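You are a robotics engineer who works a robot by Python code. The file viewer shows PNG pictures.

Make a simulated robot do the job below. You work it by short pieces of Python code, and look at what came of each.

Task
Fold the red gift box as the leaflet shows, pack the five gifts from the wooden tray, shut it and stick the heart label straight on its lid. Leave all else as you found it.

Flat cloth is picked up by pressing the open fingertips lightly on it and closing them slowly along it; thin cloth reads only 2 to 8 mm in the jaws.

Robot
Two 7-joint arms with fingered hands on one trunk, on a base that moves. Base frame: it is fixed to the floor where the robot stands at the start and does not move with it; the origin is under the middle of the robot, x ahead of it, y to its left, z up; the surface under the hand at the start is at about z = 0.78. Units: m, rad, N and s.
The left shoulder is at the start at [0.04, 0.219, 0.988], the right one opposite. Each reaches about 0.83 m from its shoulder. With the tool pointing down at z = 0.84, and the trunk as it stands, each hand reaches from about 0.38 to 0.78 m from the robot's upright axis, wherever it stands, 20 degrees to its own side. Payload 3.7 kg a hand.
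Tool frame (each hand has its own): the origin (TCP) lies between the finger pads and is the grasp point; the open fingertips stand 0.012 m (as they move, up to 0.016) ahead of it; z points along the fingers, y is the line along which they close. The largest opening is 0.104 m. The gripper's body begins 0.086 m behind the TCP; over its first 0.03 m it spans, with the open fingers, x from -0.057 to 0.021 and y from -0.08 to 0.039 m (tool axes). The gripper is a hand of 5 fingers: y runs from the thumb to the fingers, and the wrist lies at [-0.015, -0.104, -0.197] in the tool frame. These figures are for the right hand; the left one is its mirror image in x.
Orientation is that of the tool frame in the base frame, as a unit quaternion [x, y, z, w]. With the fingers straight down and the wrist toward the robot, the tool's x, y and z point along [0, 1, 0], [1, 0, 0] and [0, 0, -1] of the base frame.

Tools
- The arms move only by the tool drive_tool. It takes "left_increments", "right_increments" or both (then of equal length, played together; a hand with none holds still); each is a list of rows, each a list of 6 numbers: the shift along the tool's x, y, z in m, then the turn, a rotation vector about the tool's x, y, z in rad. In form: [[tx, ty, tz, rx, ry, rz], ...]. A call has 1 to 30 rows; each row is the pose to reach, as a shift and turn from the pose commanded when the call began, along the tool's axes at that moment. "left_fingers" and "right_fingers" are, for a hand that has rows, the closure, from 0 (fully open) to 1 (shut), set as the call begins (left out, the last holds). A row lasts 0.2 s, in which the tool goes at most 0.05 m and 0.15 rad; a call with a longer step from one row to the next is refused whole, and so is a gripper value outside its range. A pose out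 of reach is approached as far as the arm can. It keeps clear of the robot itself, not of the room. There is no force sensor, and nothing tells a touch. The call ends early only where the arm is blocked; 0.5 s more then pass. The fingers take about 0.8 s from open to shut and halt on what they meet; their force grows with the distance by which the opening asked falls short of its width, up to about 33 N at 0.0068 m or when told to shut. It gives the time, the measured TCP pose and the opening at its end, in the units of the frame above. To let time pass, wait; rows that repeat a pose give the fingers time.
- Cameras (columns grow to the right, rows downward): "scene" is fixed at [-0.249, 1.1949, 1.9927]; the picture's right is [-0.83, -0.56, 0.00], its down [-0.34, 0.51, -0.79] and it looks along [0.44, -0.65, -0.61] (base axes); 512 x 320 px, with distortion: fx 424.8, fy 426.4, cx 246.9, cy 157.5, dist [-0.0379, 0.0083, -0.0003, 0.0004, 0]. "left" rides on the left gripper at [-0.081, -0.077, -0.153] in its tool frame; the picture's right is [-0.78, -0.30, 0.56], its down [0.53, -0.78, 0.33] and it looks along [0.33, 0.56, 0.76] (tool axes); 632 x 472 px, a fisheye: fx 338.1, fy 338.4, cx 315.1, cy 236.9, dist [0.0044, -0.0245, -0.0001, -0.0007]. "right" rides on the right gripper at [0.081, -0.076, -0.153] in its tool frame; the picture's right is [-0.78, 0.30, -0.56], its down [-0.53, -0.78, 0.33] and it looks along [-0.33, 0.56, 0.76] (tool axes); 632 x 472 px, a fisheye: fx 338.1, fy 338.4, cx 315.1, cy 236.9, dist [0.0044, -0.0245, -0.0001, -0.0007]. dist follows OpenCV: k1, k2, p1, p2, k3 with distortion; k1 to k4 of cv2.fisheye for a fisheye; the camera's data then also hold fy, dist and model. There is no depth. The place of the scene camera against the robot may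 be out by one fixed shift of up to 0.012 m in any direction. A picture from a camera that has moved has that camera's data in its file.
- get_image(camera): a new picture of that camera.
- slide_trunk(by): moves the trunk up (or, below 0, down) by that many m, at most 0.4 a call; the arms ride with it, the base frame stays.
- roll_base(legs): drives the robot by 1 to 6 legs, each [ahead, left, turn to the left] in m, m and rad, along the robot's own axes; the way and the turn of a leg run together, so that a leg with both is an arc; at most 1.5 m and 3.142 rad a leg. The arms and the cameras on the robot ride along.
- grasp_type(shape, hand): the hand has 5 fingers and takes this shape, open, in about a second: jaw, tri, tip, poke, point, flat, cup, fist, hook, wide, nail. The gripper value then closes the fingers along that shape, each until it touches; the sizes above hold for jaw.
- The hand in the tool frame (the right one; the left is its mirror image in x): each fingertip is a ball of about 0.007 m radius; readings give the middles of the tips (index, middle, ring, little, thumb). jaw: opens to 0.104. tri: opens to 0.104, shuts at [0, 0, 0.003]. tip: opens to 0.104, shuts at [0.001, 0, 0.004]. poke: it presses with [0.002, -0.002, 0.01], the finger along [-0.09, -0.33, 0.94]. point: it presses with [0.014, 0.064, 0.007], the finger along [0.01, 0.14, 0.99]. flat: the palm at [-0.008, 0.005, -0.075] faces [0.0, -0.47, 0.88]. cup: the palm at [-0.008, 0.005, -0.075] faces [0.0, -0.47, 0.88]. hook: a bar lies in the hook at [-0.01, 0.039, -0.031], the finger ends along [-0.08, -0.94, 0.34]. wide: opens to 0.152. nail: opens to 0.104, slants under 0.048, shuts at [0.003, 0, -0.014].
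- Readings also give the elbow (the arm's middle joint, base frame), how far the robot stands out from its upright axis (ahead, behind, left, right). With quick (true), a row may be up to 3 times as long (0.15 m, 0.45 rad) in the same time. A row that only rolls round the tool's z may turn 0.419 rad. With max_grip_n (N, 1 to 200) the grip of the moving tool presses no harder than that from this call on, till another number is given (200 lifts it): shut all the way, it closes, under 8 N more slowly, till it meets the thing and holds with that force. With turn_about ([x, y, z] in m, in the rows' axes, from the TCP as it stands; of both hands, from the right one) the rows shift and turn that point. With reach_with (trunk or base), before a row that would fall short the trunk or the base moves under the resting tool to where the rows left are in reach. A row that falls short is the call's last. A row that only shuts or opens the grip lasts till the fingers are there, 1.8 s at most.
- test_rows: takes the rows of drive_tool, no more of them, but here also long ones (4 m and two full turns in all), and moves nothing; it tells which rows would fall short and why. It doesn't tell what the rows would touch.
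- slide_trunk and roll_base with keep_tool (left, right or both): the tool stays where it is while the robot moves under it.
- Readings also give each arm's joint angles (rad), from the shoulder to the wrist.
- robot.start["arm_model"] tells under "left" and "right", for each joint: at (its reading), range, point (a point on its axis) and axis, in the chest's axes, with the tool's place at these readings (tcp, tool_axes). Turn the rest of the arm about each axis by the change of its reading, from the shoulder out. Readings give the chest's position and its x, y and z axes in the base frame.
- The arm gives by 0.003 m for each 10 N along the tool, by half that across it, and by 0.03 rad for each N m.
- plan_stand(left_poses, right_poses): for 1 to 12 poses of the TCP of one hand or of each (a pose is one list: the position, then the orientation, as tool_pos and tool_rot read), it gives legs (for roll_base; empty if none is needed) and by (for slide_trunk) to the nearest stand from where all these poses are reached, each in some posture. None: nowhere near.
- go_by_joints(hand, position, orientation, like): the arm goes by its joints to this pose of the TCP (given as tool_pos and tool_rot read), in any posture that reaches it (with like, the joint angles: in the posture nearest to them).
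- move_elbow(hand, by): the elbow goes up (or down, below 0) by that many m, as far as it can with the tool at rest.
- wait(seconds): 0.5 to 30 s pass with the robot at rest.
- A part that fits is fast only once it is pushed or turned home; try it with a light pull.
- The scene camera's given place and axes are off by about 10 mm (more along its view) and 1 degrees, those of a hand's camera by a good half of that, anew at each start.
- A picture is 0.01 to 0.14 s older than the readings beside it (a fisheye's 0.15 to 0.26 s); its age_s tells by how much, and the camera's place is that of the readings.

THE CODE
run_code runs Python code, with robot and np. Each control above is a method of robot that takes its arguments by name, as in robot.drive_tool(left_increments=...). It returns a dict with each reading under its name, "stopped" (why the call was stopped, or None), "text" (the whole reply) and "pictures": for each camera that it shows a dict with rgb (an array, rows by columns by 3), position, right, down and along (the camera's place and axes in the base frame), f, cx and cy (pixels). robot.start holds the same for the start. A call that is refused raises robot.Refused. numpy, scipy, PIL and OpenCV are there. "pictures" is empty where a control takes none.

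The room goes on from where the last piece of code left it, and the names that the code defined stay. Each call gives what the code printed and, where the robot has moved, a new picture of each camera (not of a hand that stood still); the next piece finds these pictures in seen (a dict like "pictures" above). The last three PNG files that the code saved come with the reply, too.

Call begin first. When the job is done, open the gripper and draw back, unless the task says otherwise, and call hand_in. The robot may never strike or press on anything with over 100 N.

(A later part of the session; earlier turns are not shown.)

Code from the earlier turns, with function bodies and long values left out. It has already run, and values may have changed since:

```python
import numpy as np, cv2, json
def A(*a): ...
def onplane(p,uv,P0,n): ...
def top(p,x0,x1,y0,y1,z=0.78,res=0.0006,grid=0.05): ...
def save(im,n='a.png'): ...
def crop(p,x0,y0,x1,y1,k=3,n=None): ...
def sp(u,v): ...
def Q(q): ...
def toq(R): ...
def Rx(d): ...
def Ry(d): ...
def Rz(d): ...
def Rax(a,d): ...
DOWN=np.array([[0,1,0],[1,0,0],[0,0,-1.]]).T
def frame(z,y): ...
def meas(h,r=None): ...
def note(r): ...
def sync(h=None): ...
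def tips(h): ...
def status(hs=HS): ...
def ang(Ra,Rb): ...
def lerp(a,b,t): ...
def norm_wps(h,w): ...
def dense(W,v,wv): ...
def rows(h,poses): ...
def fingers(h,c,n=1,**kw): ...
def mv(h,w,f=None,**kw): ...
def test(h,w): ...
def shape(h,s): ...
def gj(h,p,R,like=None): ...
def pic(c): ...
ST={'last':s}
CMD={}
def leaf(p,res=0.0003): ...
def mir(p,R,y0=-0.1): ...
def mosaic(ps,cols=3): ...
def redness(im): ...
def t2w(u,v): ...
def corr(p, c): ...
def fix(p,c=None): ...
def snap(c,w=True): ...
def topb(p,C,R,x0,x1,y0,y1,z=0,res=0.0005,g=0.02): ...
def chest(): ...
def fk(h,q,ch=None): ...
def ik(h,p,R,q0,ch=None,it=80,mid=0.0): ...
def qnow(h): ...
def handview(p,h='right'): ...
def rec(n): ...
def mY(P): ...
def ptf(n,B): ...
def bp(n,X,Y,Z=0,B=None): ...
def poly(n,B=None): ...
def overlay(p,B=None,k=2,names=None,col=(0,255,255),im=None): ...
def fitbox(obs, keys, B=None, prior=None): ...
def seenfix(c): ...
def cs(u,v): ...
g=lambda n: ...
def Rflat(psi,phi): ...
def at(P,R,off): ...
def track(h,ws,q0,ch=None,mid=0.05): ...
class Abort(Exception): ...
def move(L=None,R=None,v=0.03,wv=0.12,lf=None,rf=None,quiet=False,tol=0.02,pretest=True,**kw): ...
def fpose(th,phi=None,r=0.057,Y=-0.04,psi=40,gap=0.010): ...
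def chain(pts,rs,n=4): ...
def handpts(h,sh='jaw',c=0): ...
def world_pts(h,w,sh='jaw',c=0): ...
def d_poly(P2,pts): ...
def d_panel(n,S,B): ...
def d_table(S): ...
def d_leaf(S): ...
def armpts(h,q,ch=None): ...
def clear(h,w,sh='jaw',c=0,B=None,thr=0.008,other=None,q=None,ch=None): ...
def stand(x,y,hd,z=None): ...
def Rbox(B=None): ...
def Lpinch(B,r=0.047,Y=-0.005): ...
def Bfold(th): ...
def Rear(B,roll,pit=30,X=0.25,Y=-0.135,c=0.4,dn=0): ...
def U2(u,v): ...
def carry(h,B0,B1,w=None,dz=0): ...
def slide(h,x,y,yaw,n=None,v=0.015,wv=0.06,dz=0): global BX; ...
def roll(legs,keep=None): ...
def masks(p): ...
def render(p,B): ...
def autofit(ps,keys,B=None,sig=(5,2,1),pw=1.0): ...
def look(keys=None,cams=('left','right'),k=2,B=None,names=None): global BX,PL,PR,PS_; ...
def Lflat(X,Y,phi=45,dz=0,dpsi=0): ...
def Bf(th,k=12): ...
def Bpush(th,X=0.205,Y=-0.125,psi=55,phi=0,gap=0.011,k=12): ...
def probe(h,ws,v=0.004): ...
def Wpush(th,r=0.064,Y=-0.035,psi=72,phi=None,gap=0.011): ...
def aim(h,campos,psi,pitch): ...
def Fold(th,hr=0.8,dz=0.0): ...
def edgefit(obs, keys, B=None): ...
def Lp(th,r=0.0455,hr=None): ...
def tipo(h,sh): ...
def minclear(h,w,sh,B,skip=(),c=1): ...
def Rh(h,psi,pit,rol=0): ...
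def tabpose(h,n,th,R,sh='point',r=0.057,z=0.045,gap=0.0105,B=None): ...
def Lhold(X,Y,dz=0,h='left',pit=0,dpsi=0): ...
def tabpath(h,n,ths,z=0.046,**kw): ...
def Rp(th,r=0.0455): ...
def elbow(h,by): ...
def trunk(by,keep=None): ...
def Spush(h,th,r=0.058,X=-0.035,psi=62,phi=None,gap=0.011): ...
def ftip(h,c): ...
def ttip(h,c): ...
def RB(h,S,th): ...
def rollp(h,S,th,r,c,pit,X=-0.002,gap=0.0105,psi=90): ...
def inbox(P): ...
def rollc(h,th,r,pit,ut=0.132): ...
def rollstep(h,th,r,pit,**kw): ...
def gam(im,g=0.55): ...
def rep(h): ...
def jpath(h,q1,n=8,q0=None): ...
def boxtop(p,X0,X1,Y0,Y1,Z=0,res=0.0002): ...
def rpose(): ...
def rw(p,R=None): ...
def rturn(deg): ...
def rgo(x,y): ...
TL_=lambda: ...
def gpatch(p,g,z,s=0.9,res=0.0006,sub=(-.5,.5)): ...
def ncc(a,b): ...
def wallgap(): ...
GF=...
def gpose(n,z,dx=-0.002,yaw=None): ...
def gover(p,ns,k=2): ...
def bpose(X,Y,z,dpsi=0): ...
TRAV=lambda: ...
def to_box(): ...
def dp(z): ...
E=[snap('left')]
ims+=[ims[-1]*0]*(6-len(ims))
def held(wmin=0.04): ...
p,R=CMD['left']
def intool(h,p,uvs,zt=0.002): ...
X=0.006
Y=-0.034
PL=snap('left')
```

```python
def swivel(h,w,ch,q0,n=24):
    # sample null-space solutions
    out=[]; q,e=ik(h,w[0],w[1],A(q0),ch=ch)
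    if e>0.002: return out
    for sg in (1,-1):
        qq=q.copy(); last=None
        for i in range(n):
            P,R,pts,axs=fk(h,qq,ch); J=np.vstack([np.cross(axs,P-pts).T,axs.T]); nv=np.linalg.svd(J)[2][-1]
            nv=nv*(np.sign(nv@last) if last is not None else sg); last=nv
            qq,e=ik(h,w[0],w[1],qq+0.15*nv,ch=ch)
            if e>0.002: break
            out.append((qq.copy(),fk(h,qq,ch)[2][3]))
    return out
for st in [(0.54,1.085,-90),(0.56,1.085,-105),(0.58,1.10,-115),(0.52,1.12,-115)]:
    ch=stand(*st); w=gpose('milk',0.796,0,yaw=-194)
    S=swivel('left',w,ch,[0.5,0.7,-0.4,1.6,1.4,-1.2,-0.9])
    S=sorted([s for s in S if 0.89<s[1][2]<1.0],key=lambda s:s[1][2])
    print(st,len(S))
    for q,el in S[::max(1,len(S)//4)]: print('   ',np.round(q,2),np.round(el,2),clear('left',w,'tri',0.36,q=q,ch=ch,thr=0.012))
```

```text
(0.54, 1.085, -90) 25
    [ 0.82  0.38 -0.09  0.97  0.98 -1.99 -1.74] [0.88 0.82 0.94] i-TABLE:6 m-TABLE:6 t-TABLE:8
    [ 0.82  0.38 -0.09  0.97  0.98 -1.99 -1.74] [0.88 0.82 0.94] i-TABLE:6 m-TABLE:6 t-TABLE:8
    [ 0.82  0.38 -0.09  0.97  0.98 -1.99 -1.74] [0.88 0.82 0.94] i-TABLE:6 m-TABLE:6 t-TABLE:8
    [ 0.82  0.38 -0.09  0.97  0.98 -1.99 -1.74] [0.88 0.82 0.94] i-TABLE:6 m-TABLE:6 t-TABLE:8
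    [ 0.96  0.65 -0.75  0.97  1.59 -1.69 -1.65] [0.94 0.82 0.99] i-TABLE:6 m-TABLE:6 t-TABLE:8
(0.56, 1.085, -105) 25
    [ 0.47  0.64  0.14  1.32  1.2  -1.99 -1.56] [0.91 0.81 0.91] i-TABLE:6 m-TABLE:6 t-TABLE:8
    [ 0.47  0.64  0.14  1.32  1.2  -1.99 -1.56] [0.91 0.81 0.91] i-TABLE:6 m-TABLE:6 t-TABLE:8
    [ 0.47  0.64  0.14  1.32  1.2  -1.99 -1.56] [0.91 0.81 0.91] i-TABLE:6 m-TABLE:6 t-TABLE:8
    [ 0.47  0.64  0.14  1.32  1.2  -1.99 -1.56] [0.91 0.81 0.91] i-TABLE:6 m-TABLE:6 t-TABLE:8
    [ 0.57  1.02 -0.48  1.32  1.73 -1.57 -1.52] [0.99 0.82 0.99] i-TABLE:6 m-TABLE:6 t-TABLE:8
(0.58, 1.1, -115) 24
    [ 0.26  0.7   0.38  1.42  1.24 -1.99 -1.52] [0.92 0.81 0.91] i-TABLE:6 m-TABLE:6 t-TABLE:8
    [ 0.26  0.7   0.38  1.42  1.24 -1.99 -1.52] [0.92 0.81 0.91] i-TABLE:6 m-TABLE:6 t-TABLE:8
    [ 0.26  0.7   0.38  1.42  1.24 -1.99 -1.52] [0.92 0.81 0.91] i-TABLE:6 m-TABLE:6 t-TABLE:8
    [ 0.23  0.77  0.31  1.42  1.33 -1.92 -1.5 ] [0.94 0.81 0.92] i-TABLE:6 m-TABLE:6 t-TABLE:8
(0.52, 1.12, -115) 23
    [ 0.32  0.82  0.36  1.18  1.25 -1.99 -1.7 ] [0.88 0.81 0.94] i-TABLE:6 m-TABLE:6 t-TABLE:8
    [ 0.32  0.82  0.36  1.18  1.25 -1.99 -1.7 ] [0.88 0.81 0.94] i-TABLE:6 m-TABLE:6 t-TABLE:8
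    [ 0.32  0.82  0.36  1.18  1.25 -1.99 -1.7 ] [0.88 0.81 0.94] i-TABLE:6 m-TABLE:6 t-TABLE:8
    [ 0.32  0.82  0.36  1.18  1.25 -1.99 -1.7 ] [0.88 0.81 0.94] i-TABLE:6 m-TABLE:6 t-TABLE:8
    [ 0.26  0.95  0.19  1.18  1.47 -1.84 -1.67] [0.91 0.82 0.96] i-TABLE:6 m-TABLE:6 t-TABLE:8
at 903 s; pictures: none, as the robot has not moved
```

```python
def to_tray():
    mv('left',[TRAV()],v=0.03,quiet=True)
    rgo(-0.25,1.38); rturn(-90)
    mv('left',[rw((0.53,0.31,0.95),Rz(-10)@DOWN)],v=0.03,quiet=True)
    print(ST['last']['stands out'],ST['last']['left_elbow'])
    x=min(0.54,1.06-ST['last']['stands out'][2])
    rgo(x,1.40); wallgap(); rgo(x,1.088); wallgap(); status(['left'])
to_tray()
```

```text
robot [-0.2591, 1.3826, -0.508] None []
robot [-0.2625, 1.3793, -1.573] None []
[0.603, 0.363, 0.529, 0.368] [0.1916, 1.171, 0.9911]
robot [0.5311, 1.403, -1.568] None []
elbow [0.98  1.196 0.991] left extent x 1.059
robot [0.5257, 1.0874, -1.576] None []
elbow [0.976 0.875 0.99 ] left extent x 1.055
left pos [0.833  0.5525 0.9513] err mm [0. 0. 0.] ang [0. 0. 0.] w 0.0633 q [ 0.78  0.84 -0.38  1.82  0.92 -1.55  0.29] el [0.98 0.87 0.99]
at 924 s; pictures: scene, right, left
```

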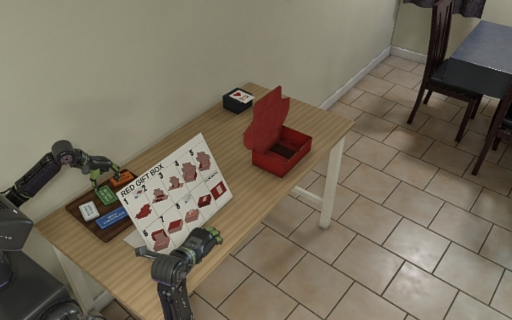

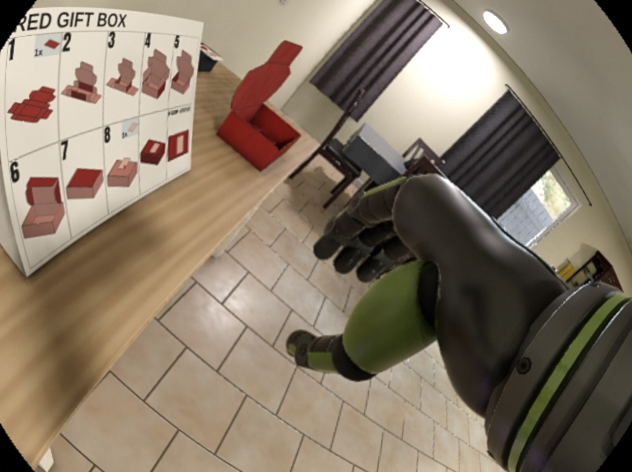

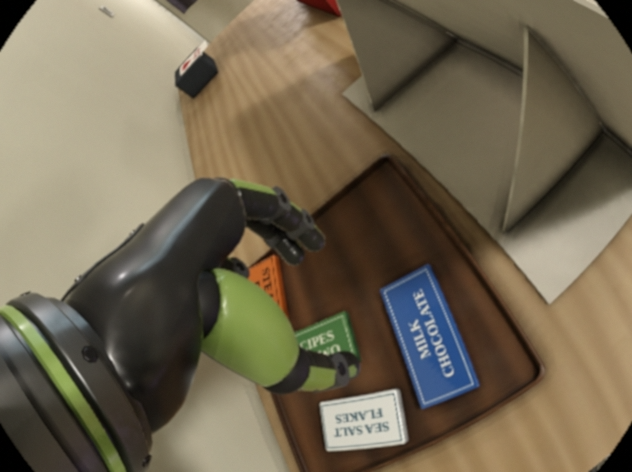

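```python
PL=snap('left'); save(gam(top(PL,0.74,1.05,0.34,0.68,z=0.792,res=0.0004),0.8),'b.png')
mv('left',[(A(0.83,0.56,0.89),Rz(-145)@DOWN)],f=0.34,v=0.02,wv=0.09,quiet=True); wallgap()
mv('left',[gpose('milk',0.85,0,yaw=-194)],v=0.02,wv=0.09); wallgap()
mv('left',[gpose('milk',0.82,0,yaw=-194)],v=0.01); wallgap()
PL=snap('left'); save(gover(PL,['milk','salt','book']),'a.png')
```

```text
elbow [0.975 0.88  0.982] left extent x 1.045
left pos [0.8279 0.5703 0.849 ] err mm [ 0.9  0.3 -1. ] ang [0.1 0.2 0.1] w 0.0669 q [ 0.96  0.65 -0.56  1.04  1.51 -1.84 -1.58] el [0.93 0.82 1.  ]
elbow [0.933 0.824 0.998] left extent x 1.004
left pos [0.8277 0.5708 0.8201] err mm [0.7 0.8 0.1] ang [0.2 0.1 0.2] w 0.0669 q [ 0.92  0.64 -0.57  1.01  1.49 -1.8  -1.63] el [0.92 0.83 0.99]
elbow [0.925 0.826 0.989] left extent x 1.001
at 930 s; pictures: scene, left, b.png, a.png
```

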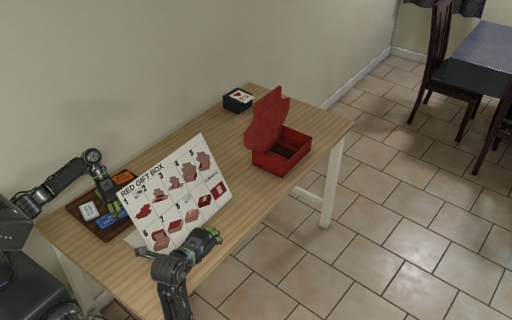

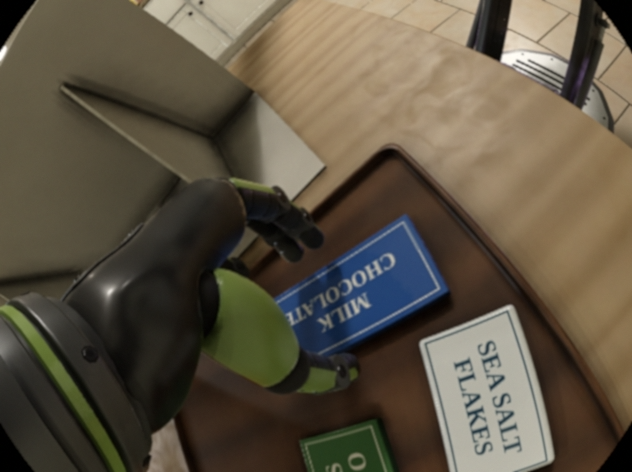

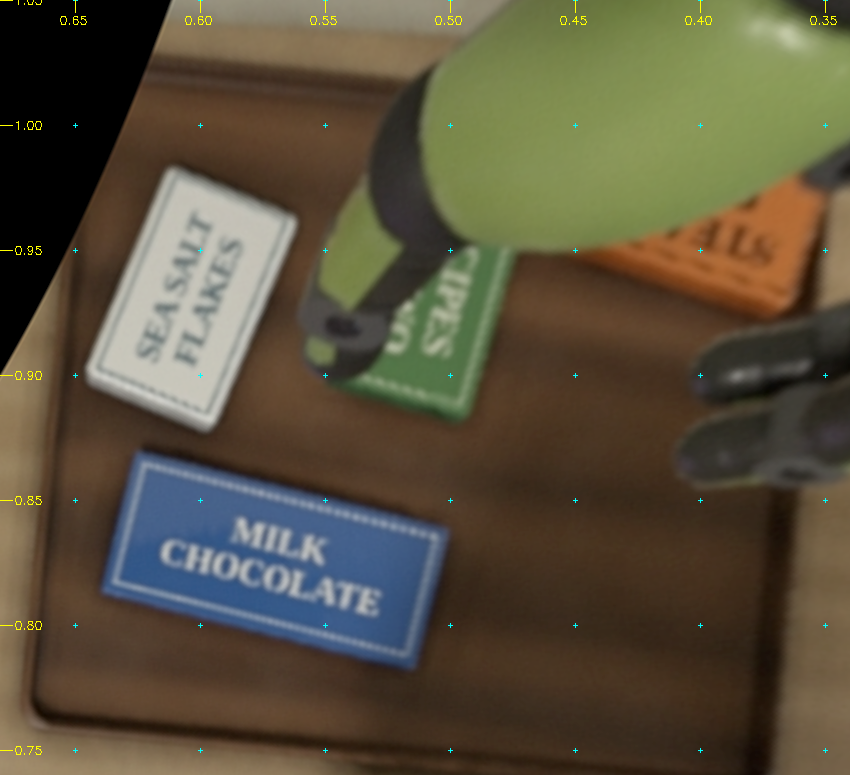

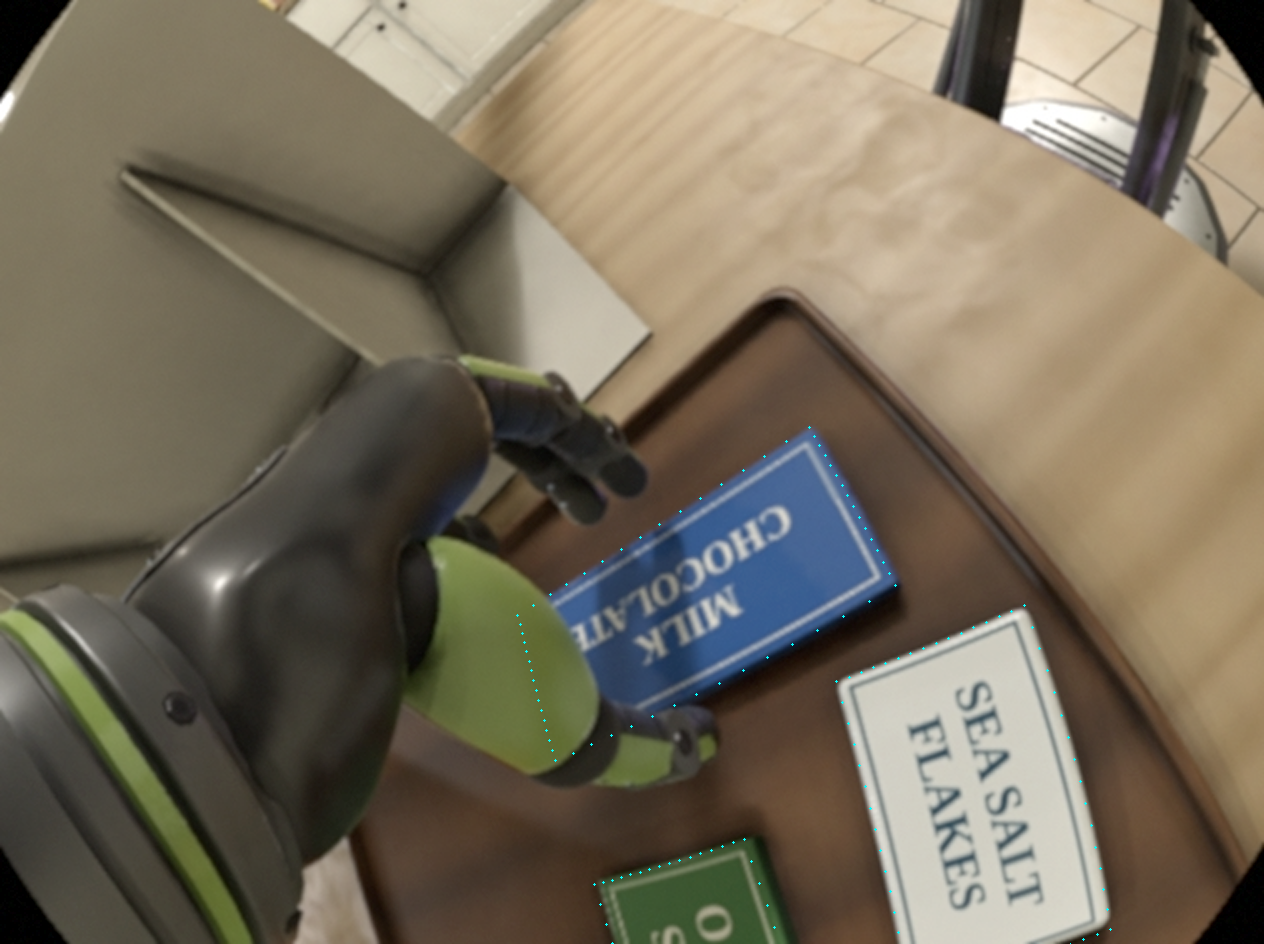

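```python
def grab(n,yaw=None,c=0.36,Fn=15,R_=None):
    gp=lambda z:gpose(n,z,0,yaw=yaw)
    mv('left',[gp(0.803)],f=c,v=0.006,quiet=True)
    for z in (0.798,0.796,0.7945,0.793):
        mv('left',[gp(z)],v=0.003,quiet=True); e=meas('left')[0][2]-z; print(z,'err z %.1f'%(e*1000),np.round(tips('left')[[0,1,4],2],4))
        if e>0.0018 and z<0.797: break
    E0=snap('left')
    fingers('left',1,n=4,max_grip_n=Fn,quiet=True); print('w',ST['last']['left_grip_width'],[ST['last']['left_fingertips'][k] for k in (0,1,4)])
    mv('left',[gp(0.808)],v=0.004,quiet=True); mv('left',[gp(0.825)],v=0.008,quiet=True); print('w',ST['last']['left_grip_width'],[ST['last']['left_fingertips'][k] for k in (0,1,4)])
    return [E0,snap('left')]
def sheet(E):
    ims=[gam(crop(q,250,180,470,400,2),0.7) for q in E]; ims+=[ims[-1]*0]*((-len(ims))%3)
    save(np.vstack([np.hstack(ims[i:i+3]) for i in range(0,len(ims),3)]),'a.png')
E=grab('milk',yaw=-194)
mv('left',[(A(0.835,0.52,0.835),Rz(-145)@DOWN),(A(0.85,0.50,0.835),Rz(-100)@DOWN)],v=0.02,wv=0.08,quiet=True); wallgap(); held(); E.append(snap('left'))
for leg in ([-0.1,0,0],[0.1,0,0]):
    roll([leg]); held(); E.append(snap('left'))
note(robot.wait(seconds=10)); E.append(snap('left',False)); held()
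sheet(E)
```

```text
0.798 err z -0.2 [0.7937 0.7944 0.795 ]
0.796 err z 1.4 [0.7932 0.794  0.7946]
0.7945 err z 2.9 [0.7934 0.7941 0.7943]
w 0.0545 [[-0.0084, 0.0338, 0.0042], [0.0086, 0.0341, 0.0037], [0.0004, -0.036, 0.0023]]
w 0.0516 [[-0.0087, 0.033, 0.0038], [0.0081, 0.0326, 0.0037], [0.0007, -0.0351, 0.0033]]
elbow [0.95  0.873 0.951] left extent x 1.023
  w 0.0515
robot [0.5305, 1.1854, -1.571] None []
  w 0.0515
robot [0.5261, 1.0834, -1.571] None []
  w 0.0515
  w 0.0504
at 958 s; pictures: scene, left, a.png
```

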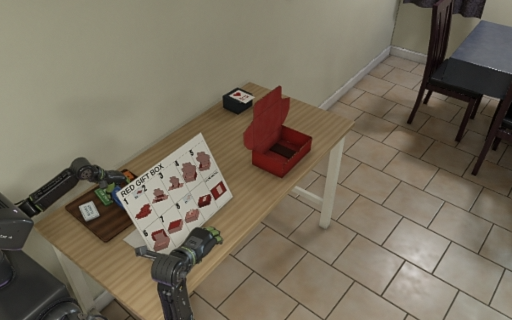

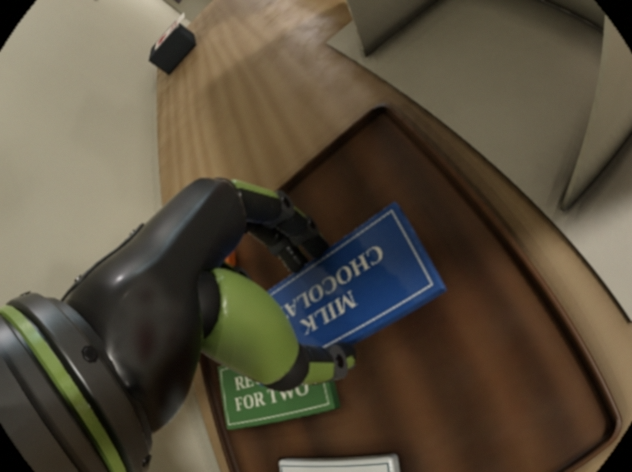

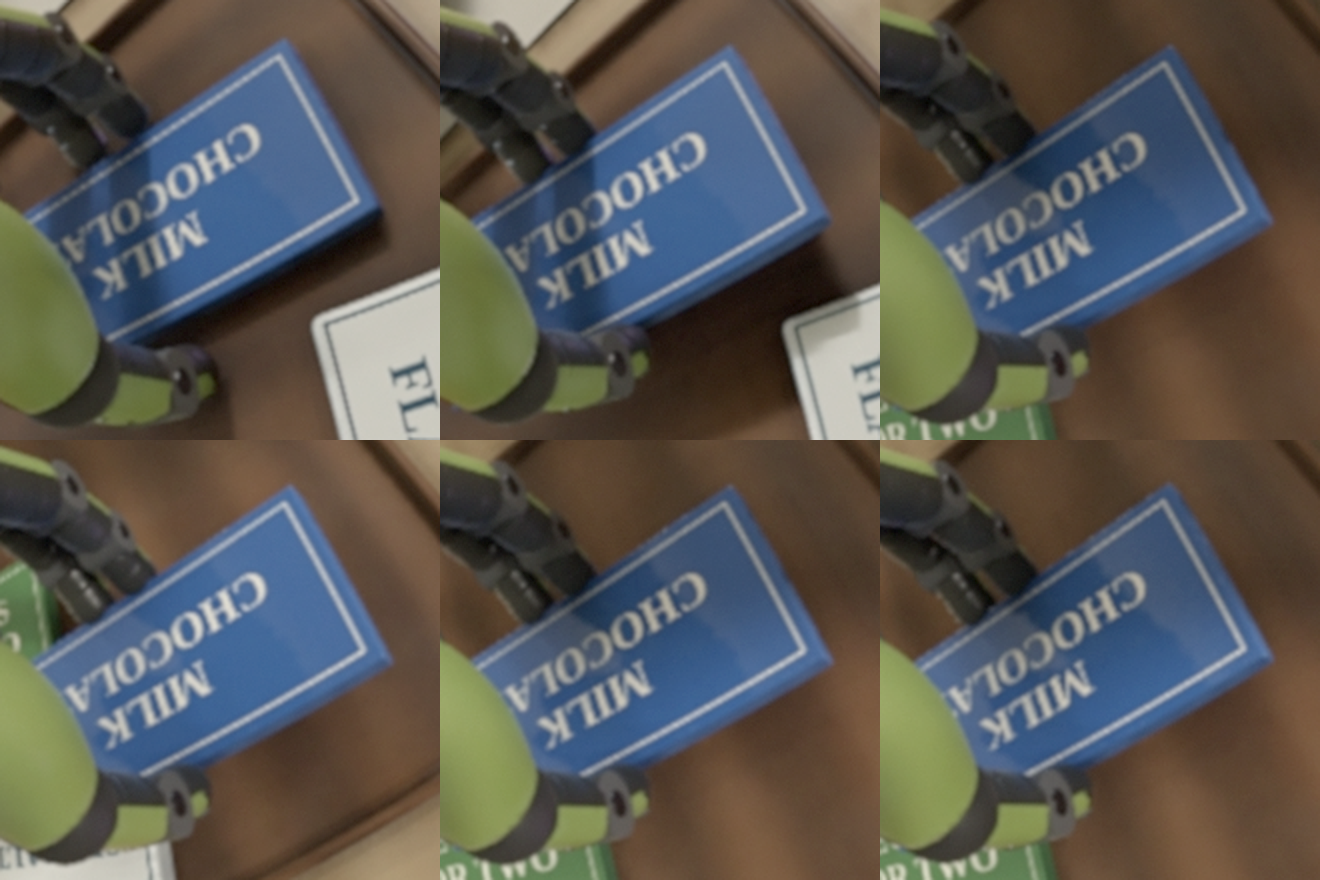

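```python
def to_box(wmin=0.04):
    p,R=CMD['left']
    mv('left',[(A(p[0],p[1],max(p[2],0.86)),R),(A(0.85,0.55,0.92),Rz(-100)@DOWN)],v=0.02,wv=0.08,quiet=True); wallgap(); held(wmin)
    E=[snap('left')]
    rgo(0.48,1.40); held(wmin)
    rgo(-0.25,1.38); held(wmin); E.append(snap('left'))
    mv('left',[TRAV()],v=0.02,wv=0.06,quiet=True); held(wmin)
    rturn(-30); held(wmin); E.append(snap('left'))
    rgo(-0.08,0.0); held(wmin); E.append(snap('left')); sheet(E)
to_box()
mv('left',[bpose(-0.02,0.046,0.91)],v=0.02,wv=0.06); held()
PL=snap('left'); PR=snap('right'); BX=autofit([PL,PR],['x','y','yaw']); save(overlay(PL),'b.png')
```

```text
elbow [0.977 0.893 0.976] left extent x 1.056
  w 0.0504
robot [0.4841, 1.397, -1.576] None []
  w 0.051
robot [-0.2535, 1.3795, -1.578] None []
  w 0.051
  w 0.051
robot [-0.2511, 1.3799, -0.526] None []
  w 0.0509
robot [-0.0798, -0.0066, -0.541] None []
  w 0.0505
left pos [ 0.4659 -0.0796  0.9106] err mm [ 0.3 -0.2  0.6] ang [-0.2  0.   0.2] w 0.0505 q [ 0.8   0.7  -0.46  1.67  1.32 -1.53 -0.51] el [0.33 0.24 0.97]
  w 0.0505
fit x=0.4814 y=-0.1250 yaw=-2.8(0.1)
at 984 s; pictures: scene, right, left, a.png, b.png
```

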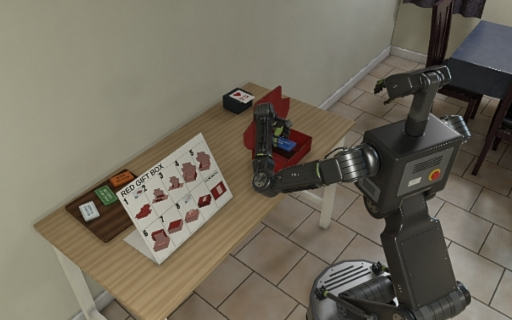

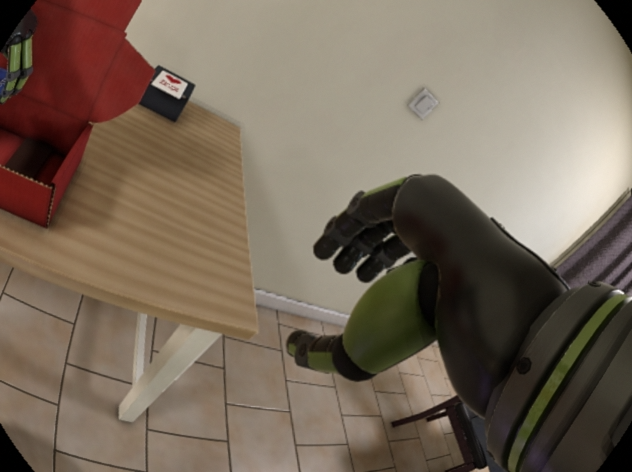

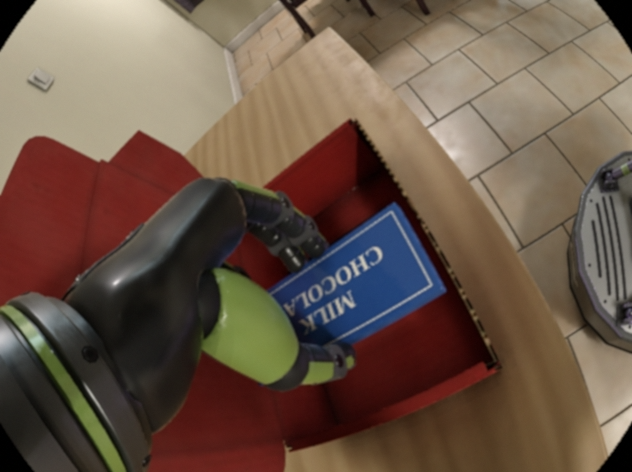

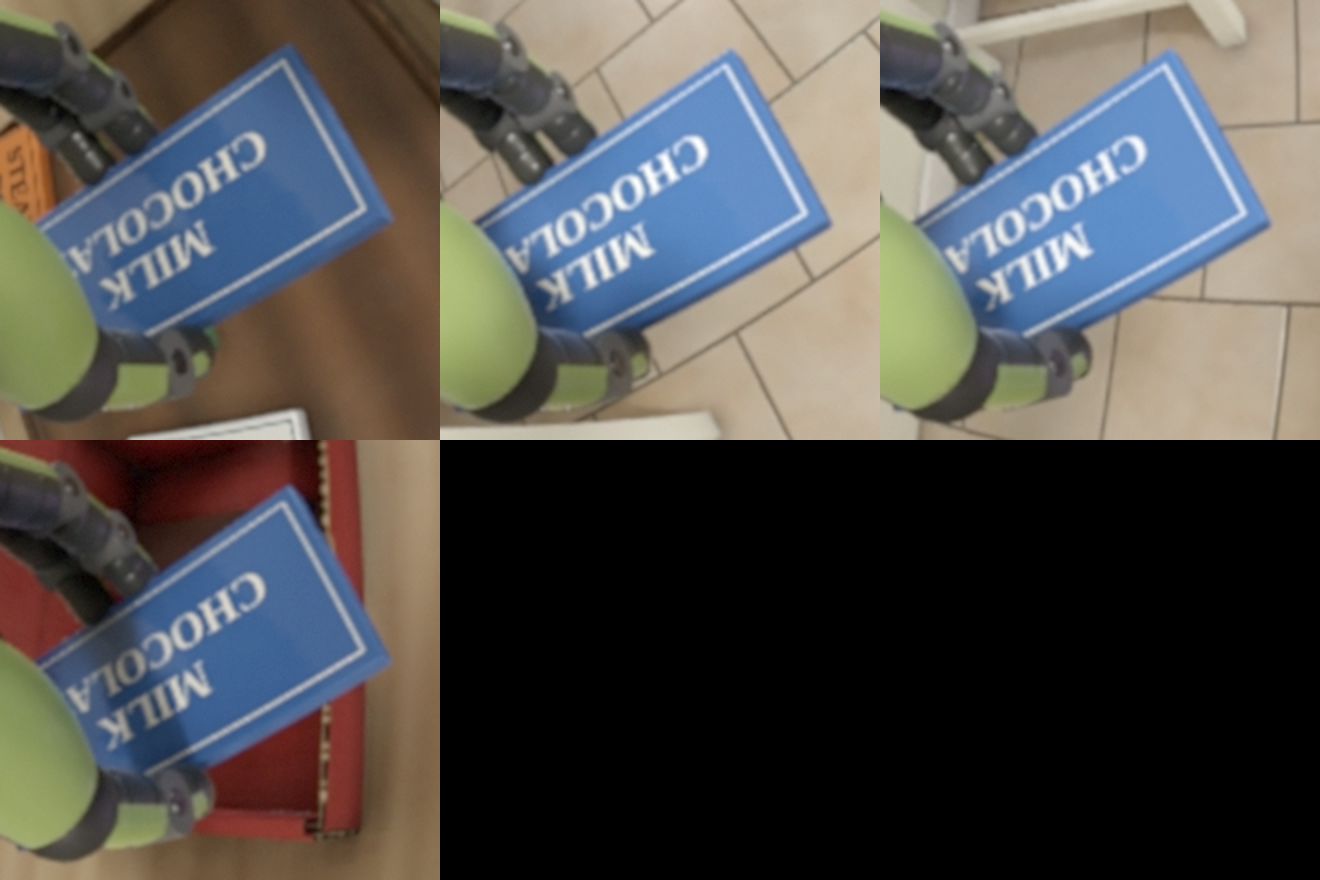

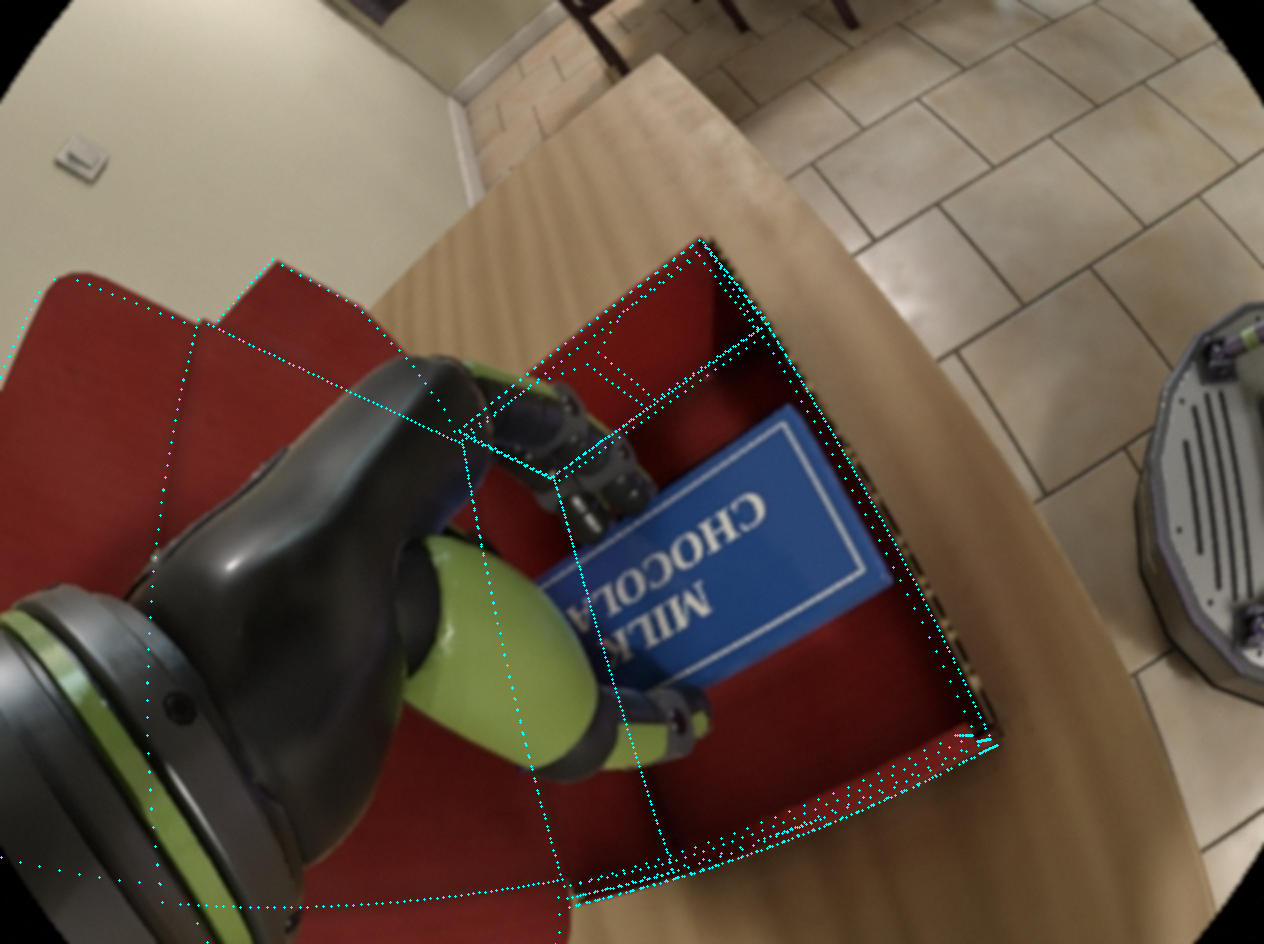

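```python
BX.update(x=0.4825,y=-0.1256,yaw=-2.7)
def place(X,Y,zc,c=0.38,wmin=0.04,dpsi=0):
    B=lambda X,Y,z:bpose(X,Y,z,dpsi)
    print(clear('left',B(X,Y,zc),'tri',c,thr=0.010))
    mv('left',[B(0.0,Y,0.885),B(0.001,Y,zc+0.03),B(X,Y,zc+0.010)],v=0.012,quiet=True); held(wmin)
    for z in zc+A(0.004,0.002,0,-0.0015,-0.003):
        mv('left',[B(X,Y,z)],v=0.003,quiet=True); e=meas('left')[0][2]-z; print('%.4f err z %.1f'%(z,e*1000))
        if e>0.0012 and z<zc+0.001: break
    fingers('left',c,n=3,quiet=True); note(robot.wait(seconds=0.5)); print('w',ST['last']['left_grip_width'])
    mv('left',[B(X,Y,zc+0.035),B(-0.005,0.0,0.92)],v=0.012,quiet=True)
    PL=snap('left'); save(boxtop(PL,-0.09,0.09,-0.13,0.13,Z=zc-0.785,res=0.0003),'a.png')
place(0.006,0.044,0.795)
```

```text
i-base:2 i-TABLE:5 m-base:2 m-TABLE:5 t-base:4 t-TABLE:7
  w 0.0505
0.7990 err z 2.0
0.7970 err z 2.8
0.7950 err z 0.7
0.7935 err z 2.0
w 0.0666
at 996 s; pictures: scene, left, a.png
```

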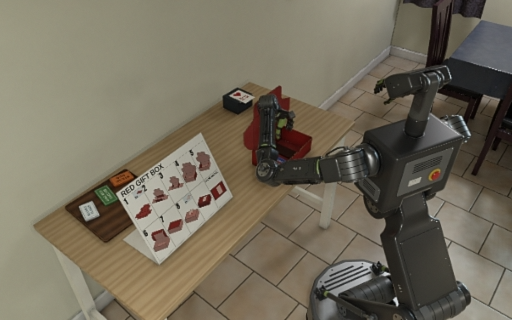

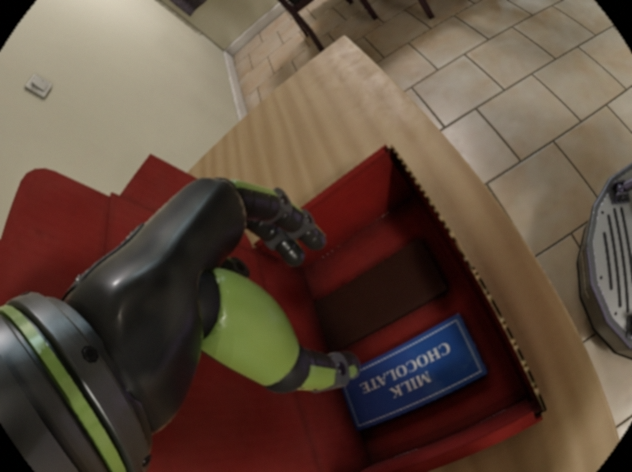

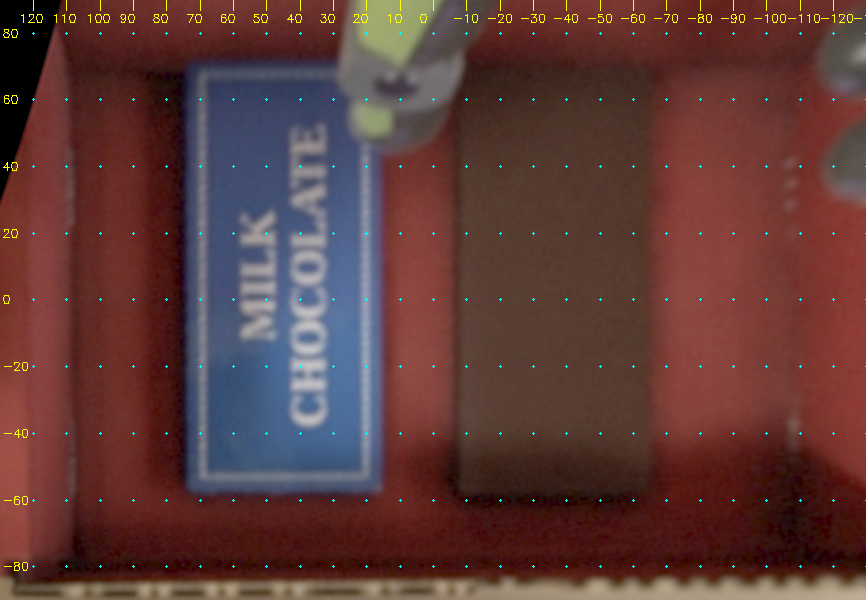

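```python
to_tray()
mv('left',[gpose('book',0.87,0)],f=0.35,v=0.02,wv=0.09,quiet=True); wallgap()
mv('left',[gpose('book',0.822,0)],v=0.012); wallgap()
PL=snap('left'); save(gover(PL,['book','salt','rub']),'a.png')
```

```text
robot [-0.2551, 1.3777, -0.534] None []
robot [-0.2495, 1.376, -1.575] None []
[0.603, 0.362, 0.529, 0.368] [0.1964, 1.1702, 0.9893]
robot [0.5142, 1.4057, -1.57] None []
elbow [0.966 1.196 0.992] left extent x 1.043
robot [0.5305, 1.0845, -1.571] None []
elbow [0.982 0.876 0.991] left extent x 1.060
left pos [0.8431 0.5502 0.9484] err mm [0. 0. 0.] ang [0. 0. 0.] w 0.0662 q [ 0.77  0.84 -0.36  1.81  0.93 -1.54  0.28] el [0.98 0.88 0.99]
elbow [0.985 0.885 0.985] left extent x 1.058
left pos [0.9444 0.5067 0.8225] err mm [1.4 0.7 0.5] ang [-0.1  0.1  0.2] w 0.0689 q [ 0.64  0.83 -0.34  1.32  1.03 -1.16 -0.23] el [0.98 0.89 0.97]
elbow [0.982 0.894 0.966] left extent x 1.051
at 1020 s; pictures: scene, right, left, a.png
```

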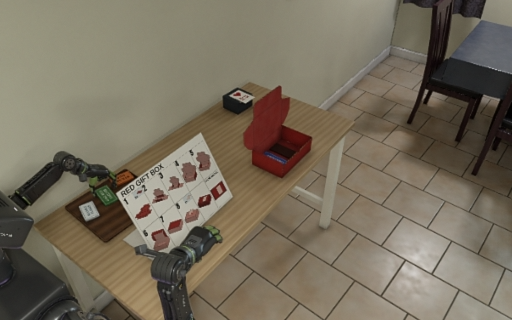

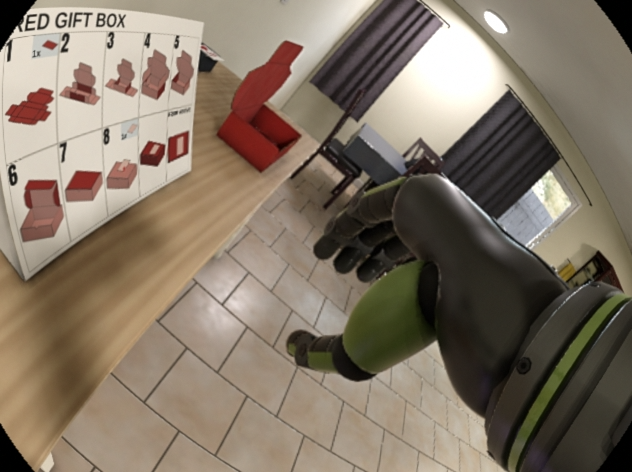

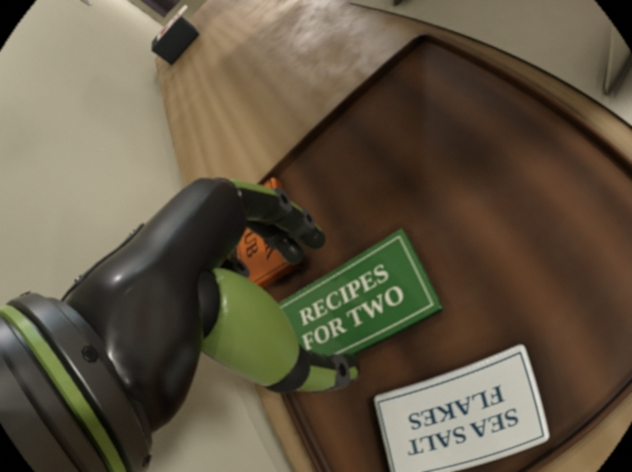

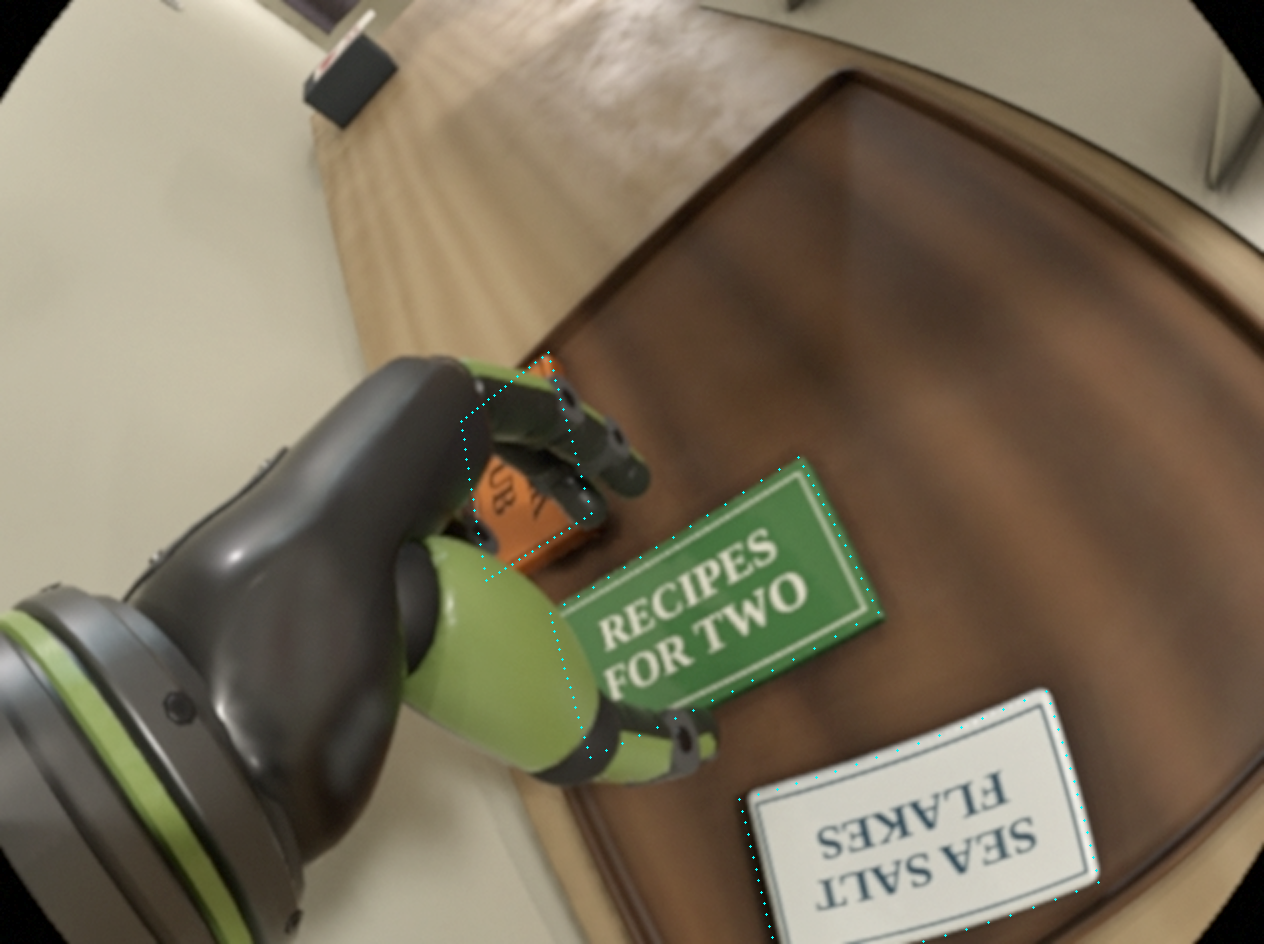

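```python
GF['book'][0]=0.942
E=grab('book',c=0.365)
def shaketest(E,wmin=0.04):
    mv('left',[(A(0.86,0.50,0.835),Rz(-100)@DOWN)],v=0.02,wv=0.08,quiet=True); wallgap(); held(wmin); E.append(snap('left'))
    for leg in ([-0.1,0,0],[0.1,0,0]):
        roll([leg]); held(wmin); E.append(snap('left'))
    note(robot.wait(seconds=5)); E.append(snap('left',False)); held(wmin); sheet(E)
shaketest(E)
```

```text
0.798 err z 1.1 [0.7953 0.7955 0.7964]
0.796 err z 0.9 [0.7931 0.7933 0.7942]
0.7945 err z 2.2 [0.7929 0.7931 0.794 ]
w 0.0521 [[-0.0088, 0.0328, 0.0039], [0.0084, 0.0333, 0.0052], [0.0, -0.0336, 0.0026]]
w 0.052 [[-0.0088, 0.0328, 0.0039], [0.0084, 0.0339, 0.0046], [0.0, -0.0336, 0.0026]]
elbow [0.955 0.878 0.954] left extent x 1.030
  w 0.0519
robot [0.532, 1.1869, -1.575] None []
  w 0.0519
robot [0.5311, 1.0849, -1.574] None []
  w 0.0519
  w 0.0518
at 1038 s; pictures: scene, left, a.png
```

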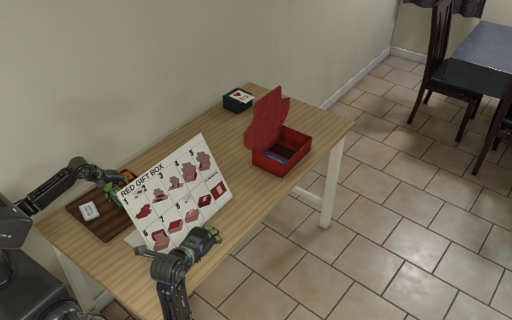

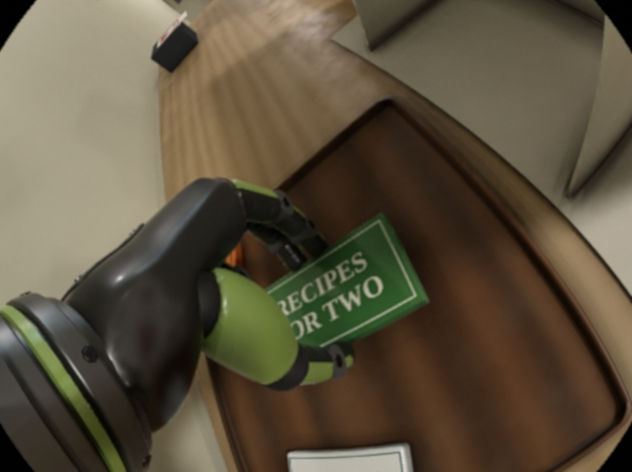

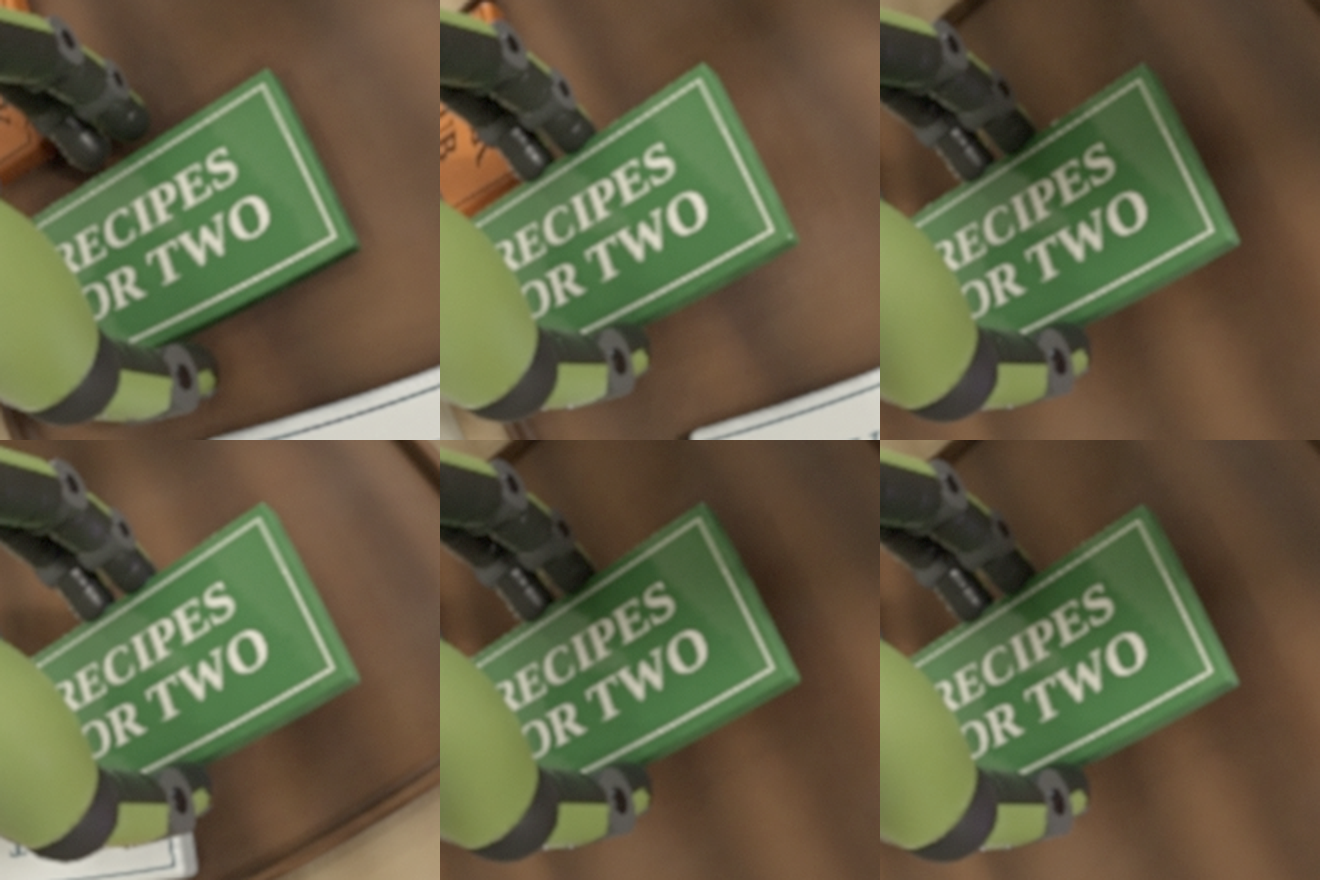

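```python
to_box()
mv('left',[bpose(-0.02,-0.035,0.91)],v=0.02,wv=0.06,quiet=True); held()
PL=snap('left'); PR=snap('right'); Bf=autofit([PL,PR],['x','y','yaw'])
assert abs(Bf['x']-BX['x'])<0.004 and abs(Bf['y']-BX['y'])<0.004
place(0.010,-0.035,0.805)
```

```text
elbow [0.98  0.888 0.977] left extent x 1.058
  w 0.0518
robot [0.4798, 1.3967, -1.573] None []
  w 0.0519
robot [-0.2483, 1.3782, -1.567] None []
  w 0.0518
  w 0.0519
robot [-0.2453, 1.3765, -0.527] None []
  w 0.0519
robot [-0.0761, 0.0069, -0.518] None []
  w 0.0517
  w 0.0517
fit x=0.4824 y=-0.1251 yaw=-2.6(0.1)
m-IR:9
  w 0.0513
0.8090 err z -1.0
0.8070 err z 0.6
0.8050 err z -0.6
0.8035 err z 0.6
0.8020 err z 1.9
w 0.0652
at 1075 s; pictures: scene, right, left, a.png
```

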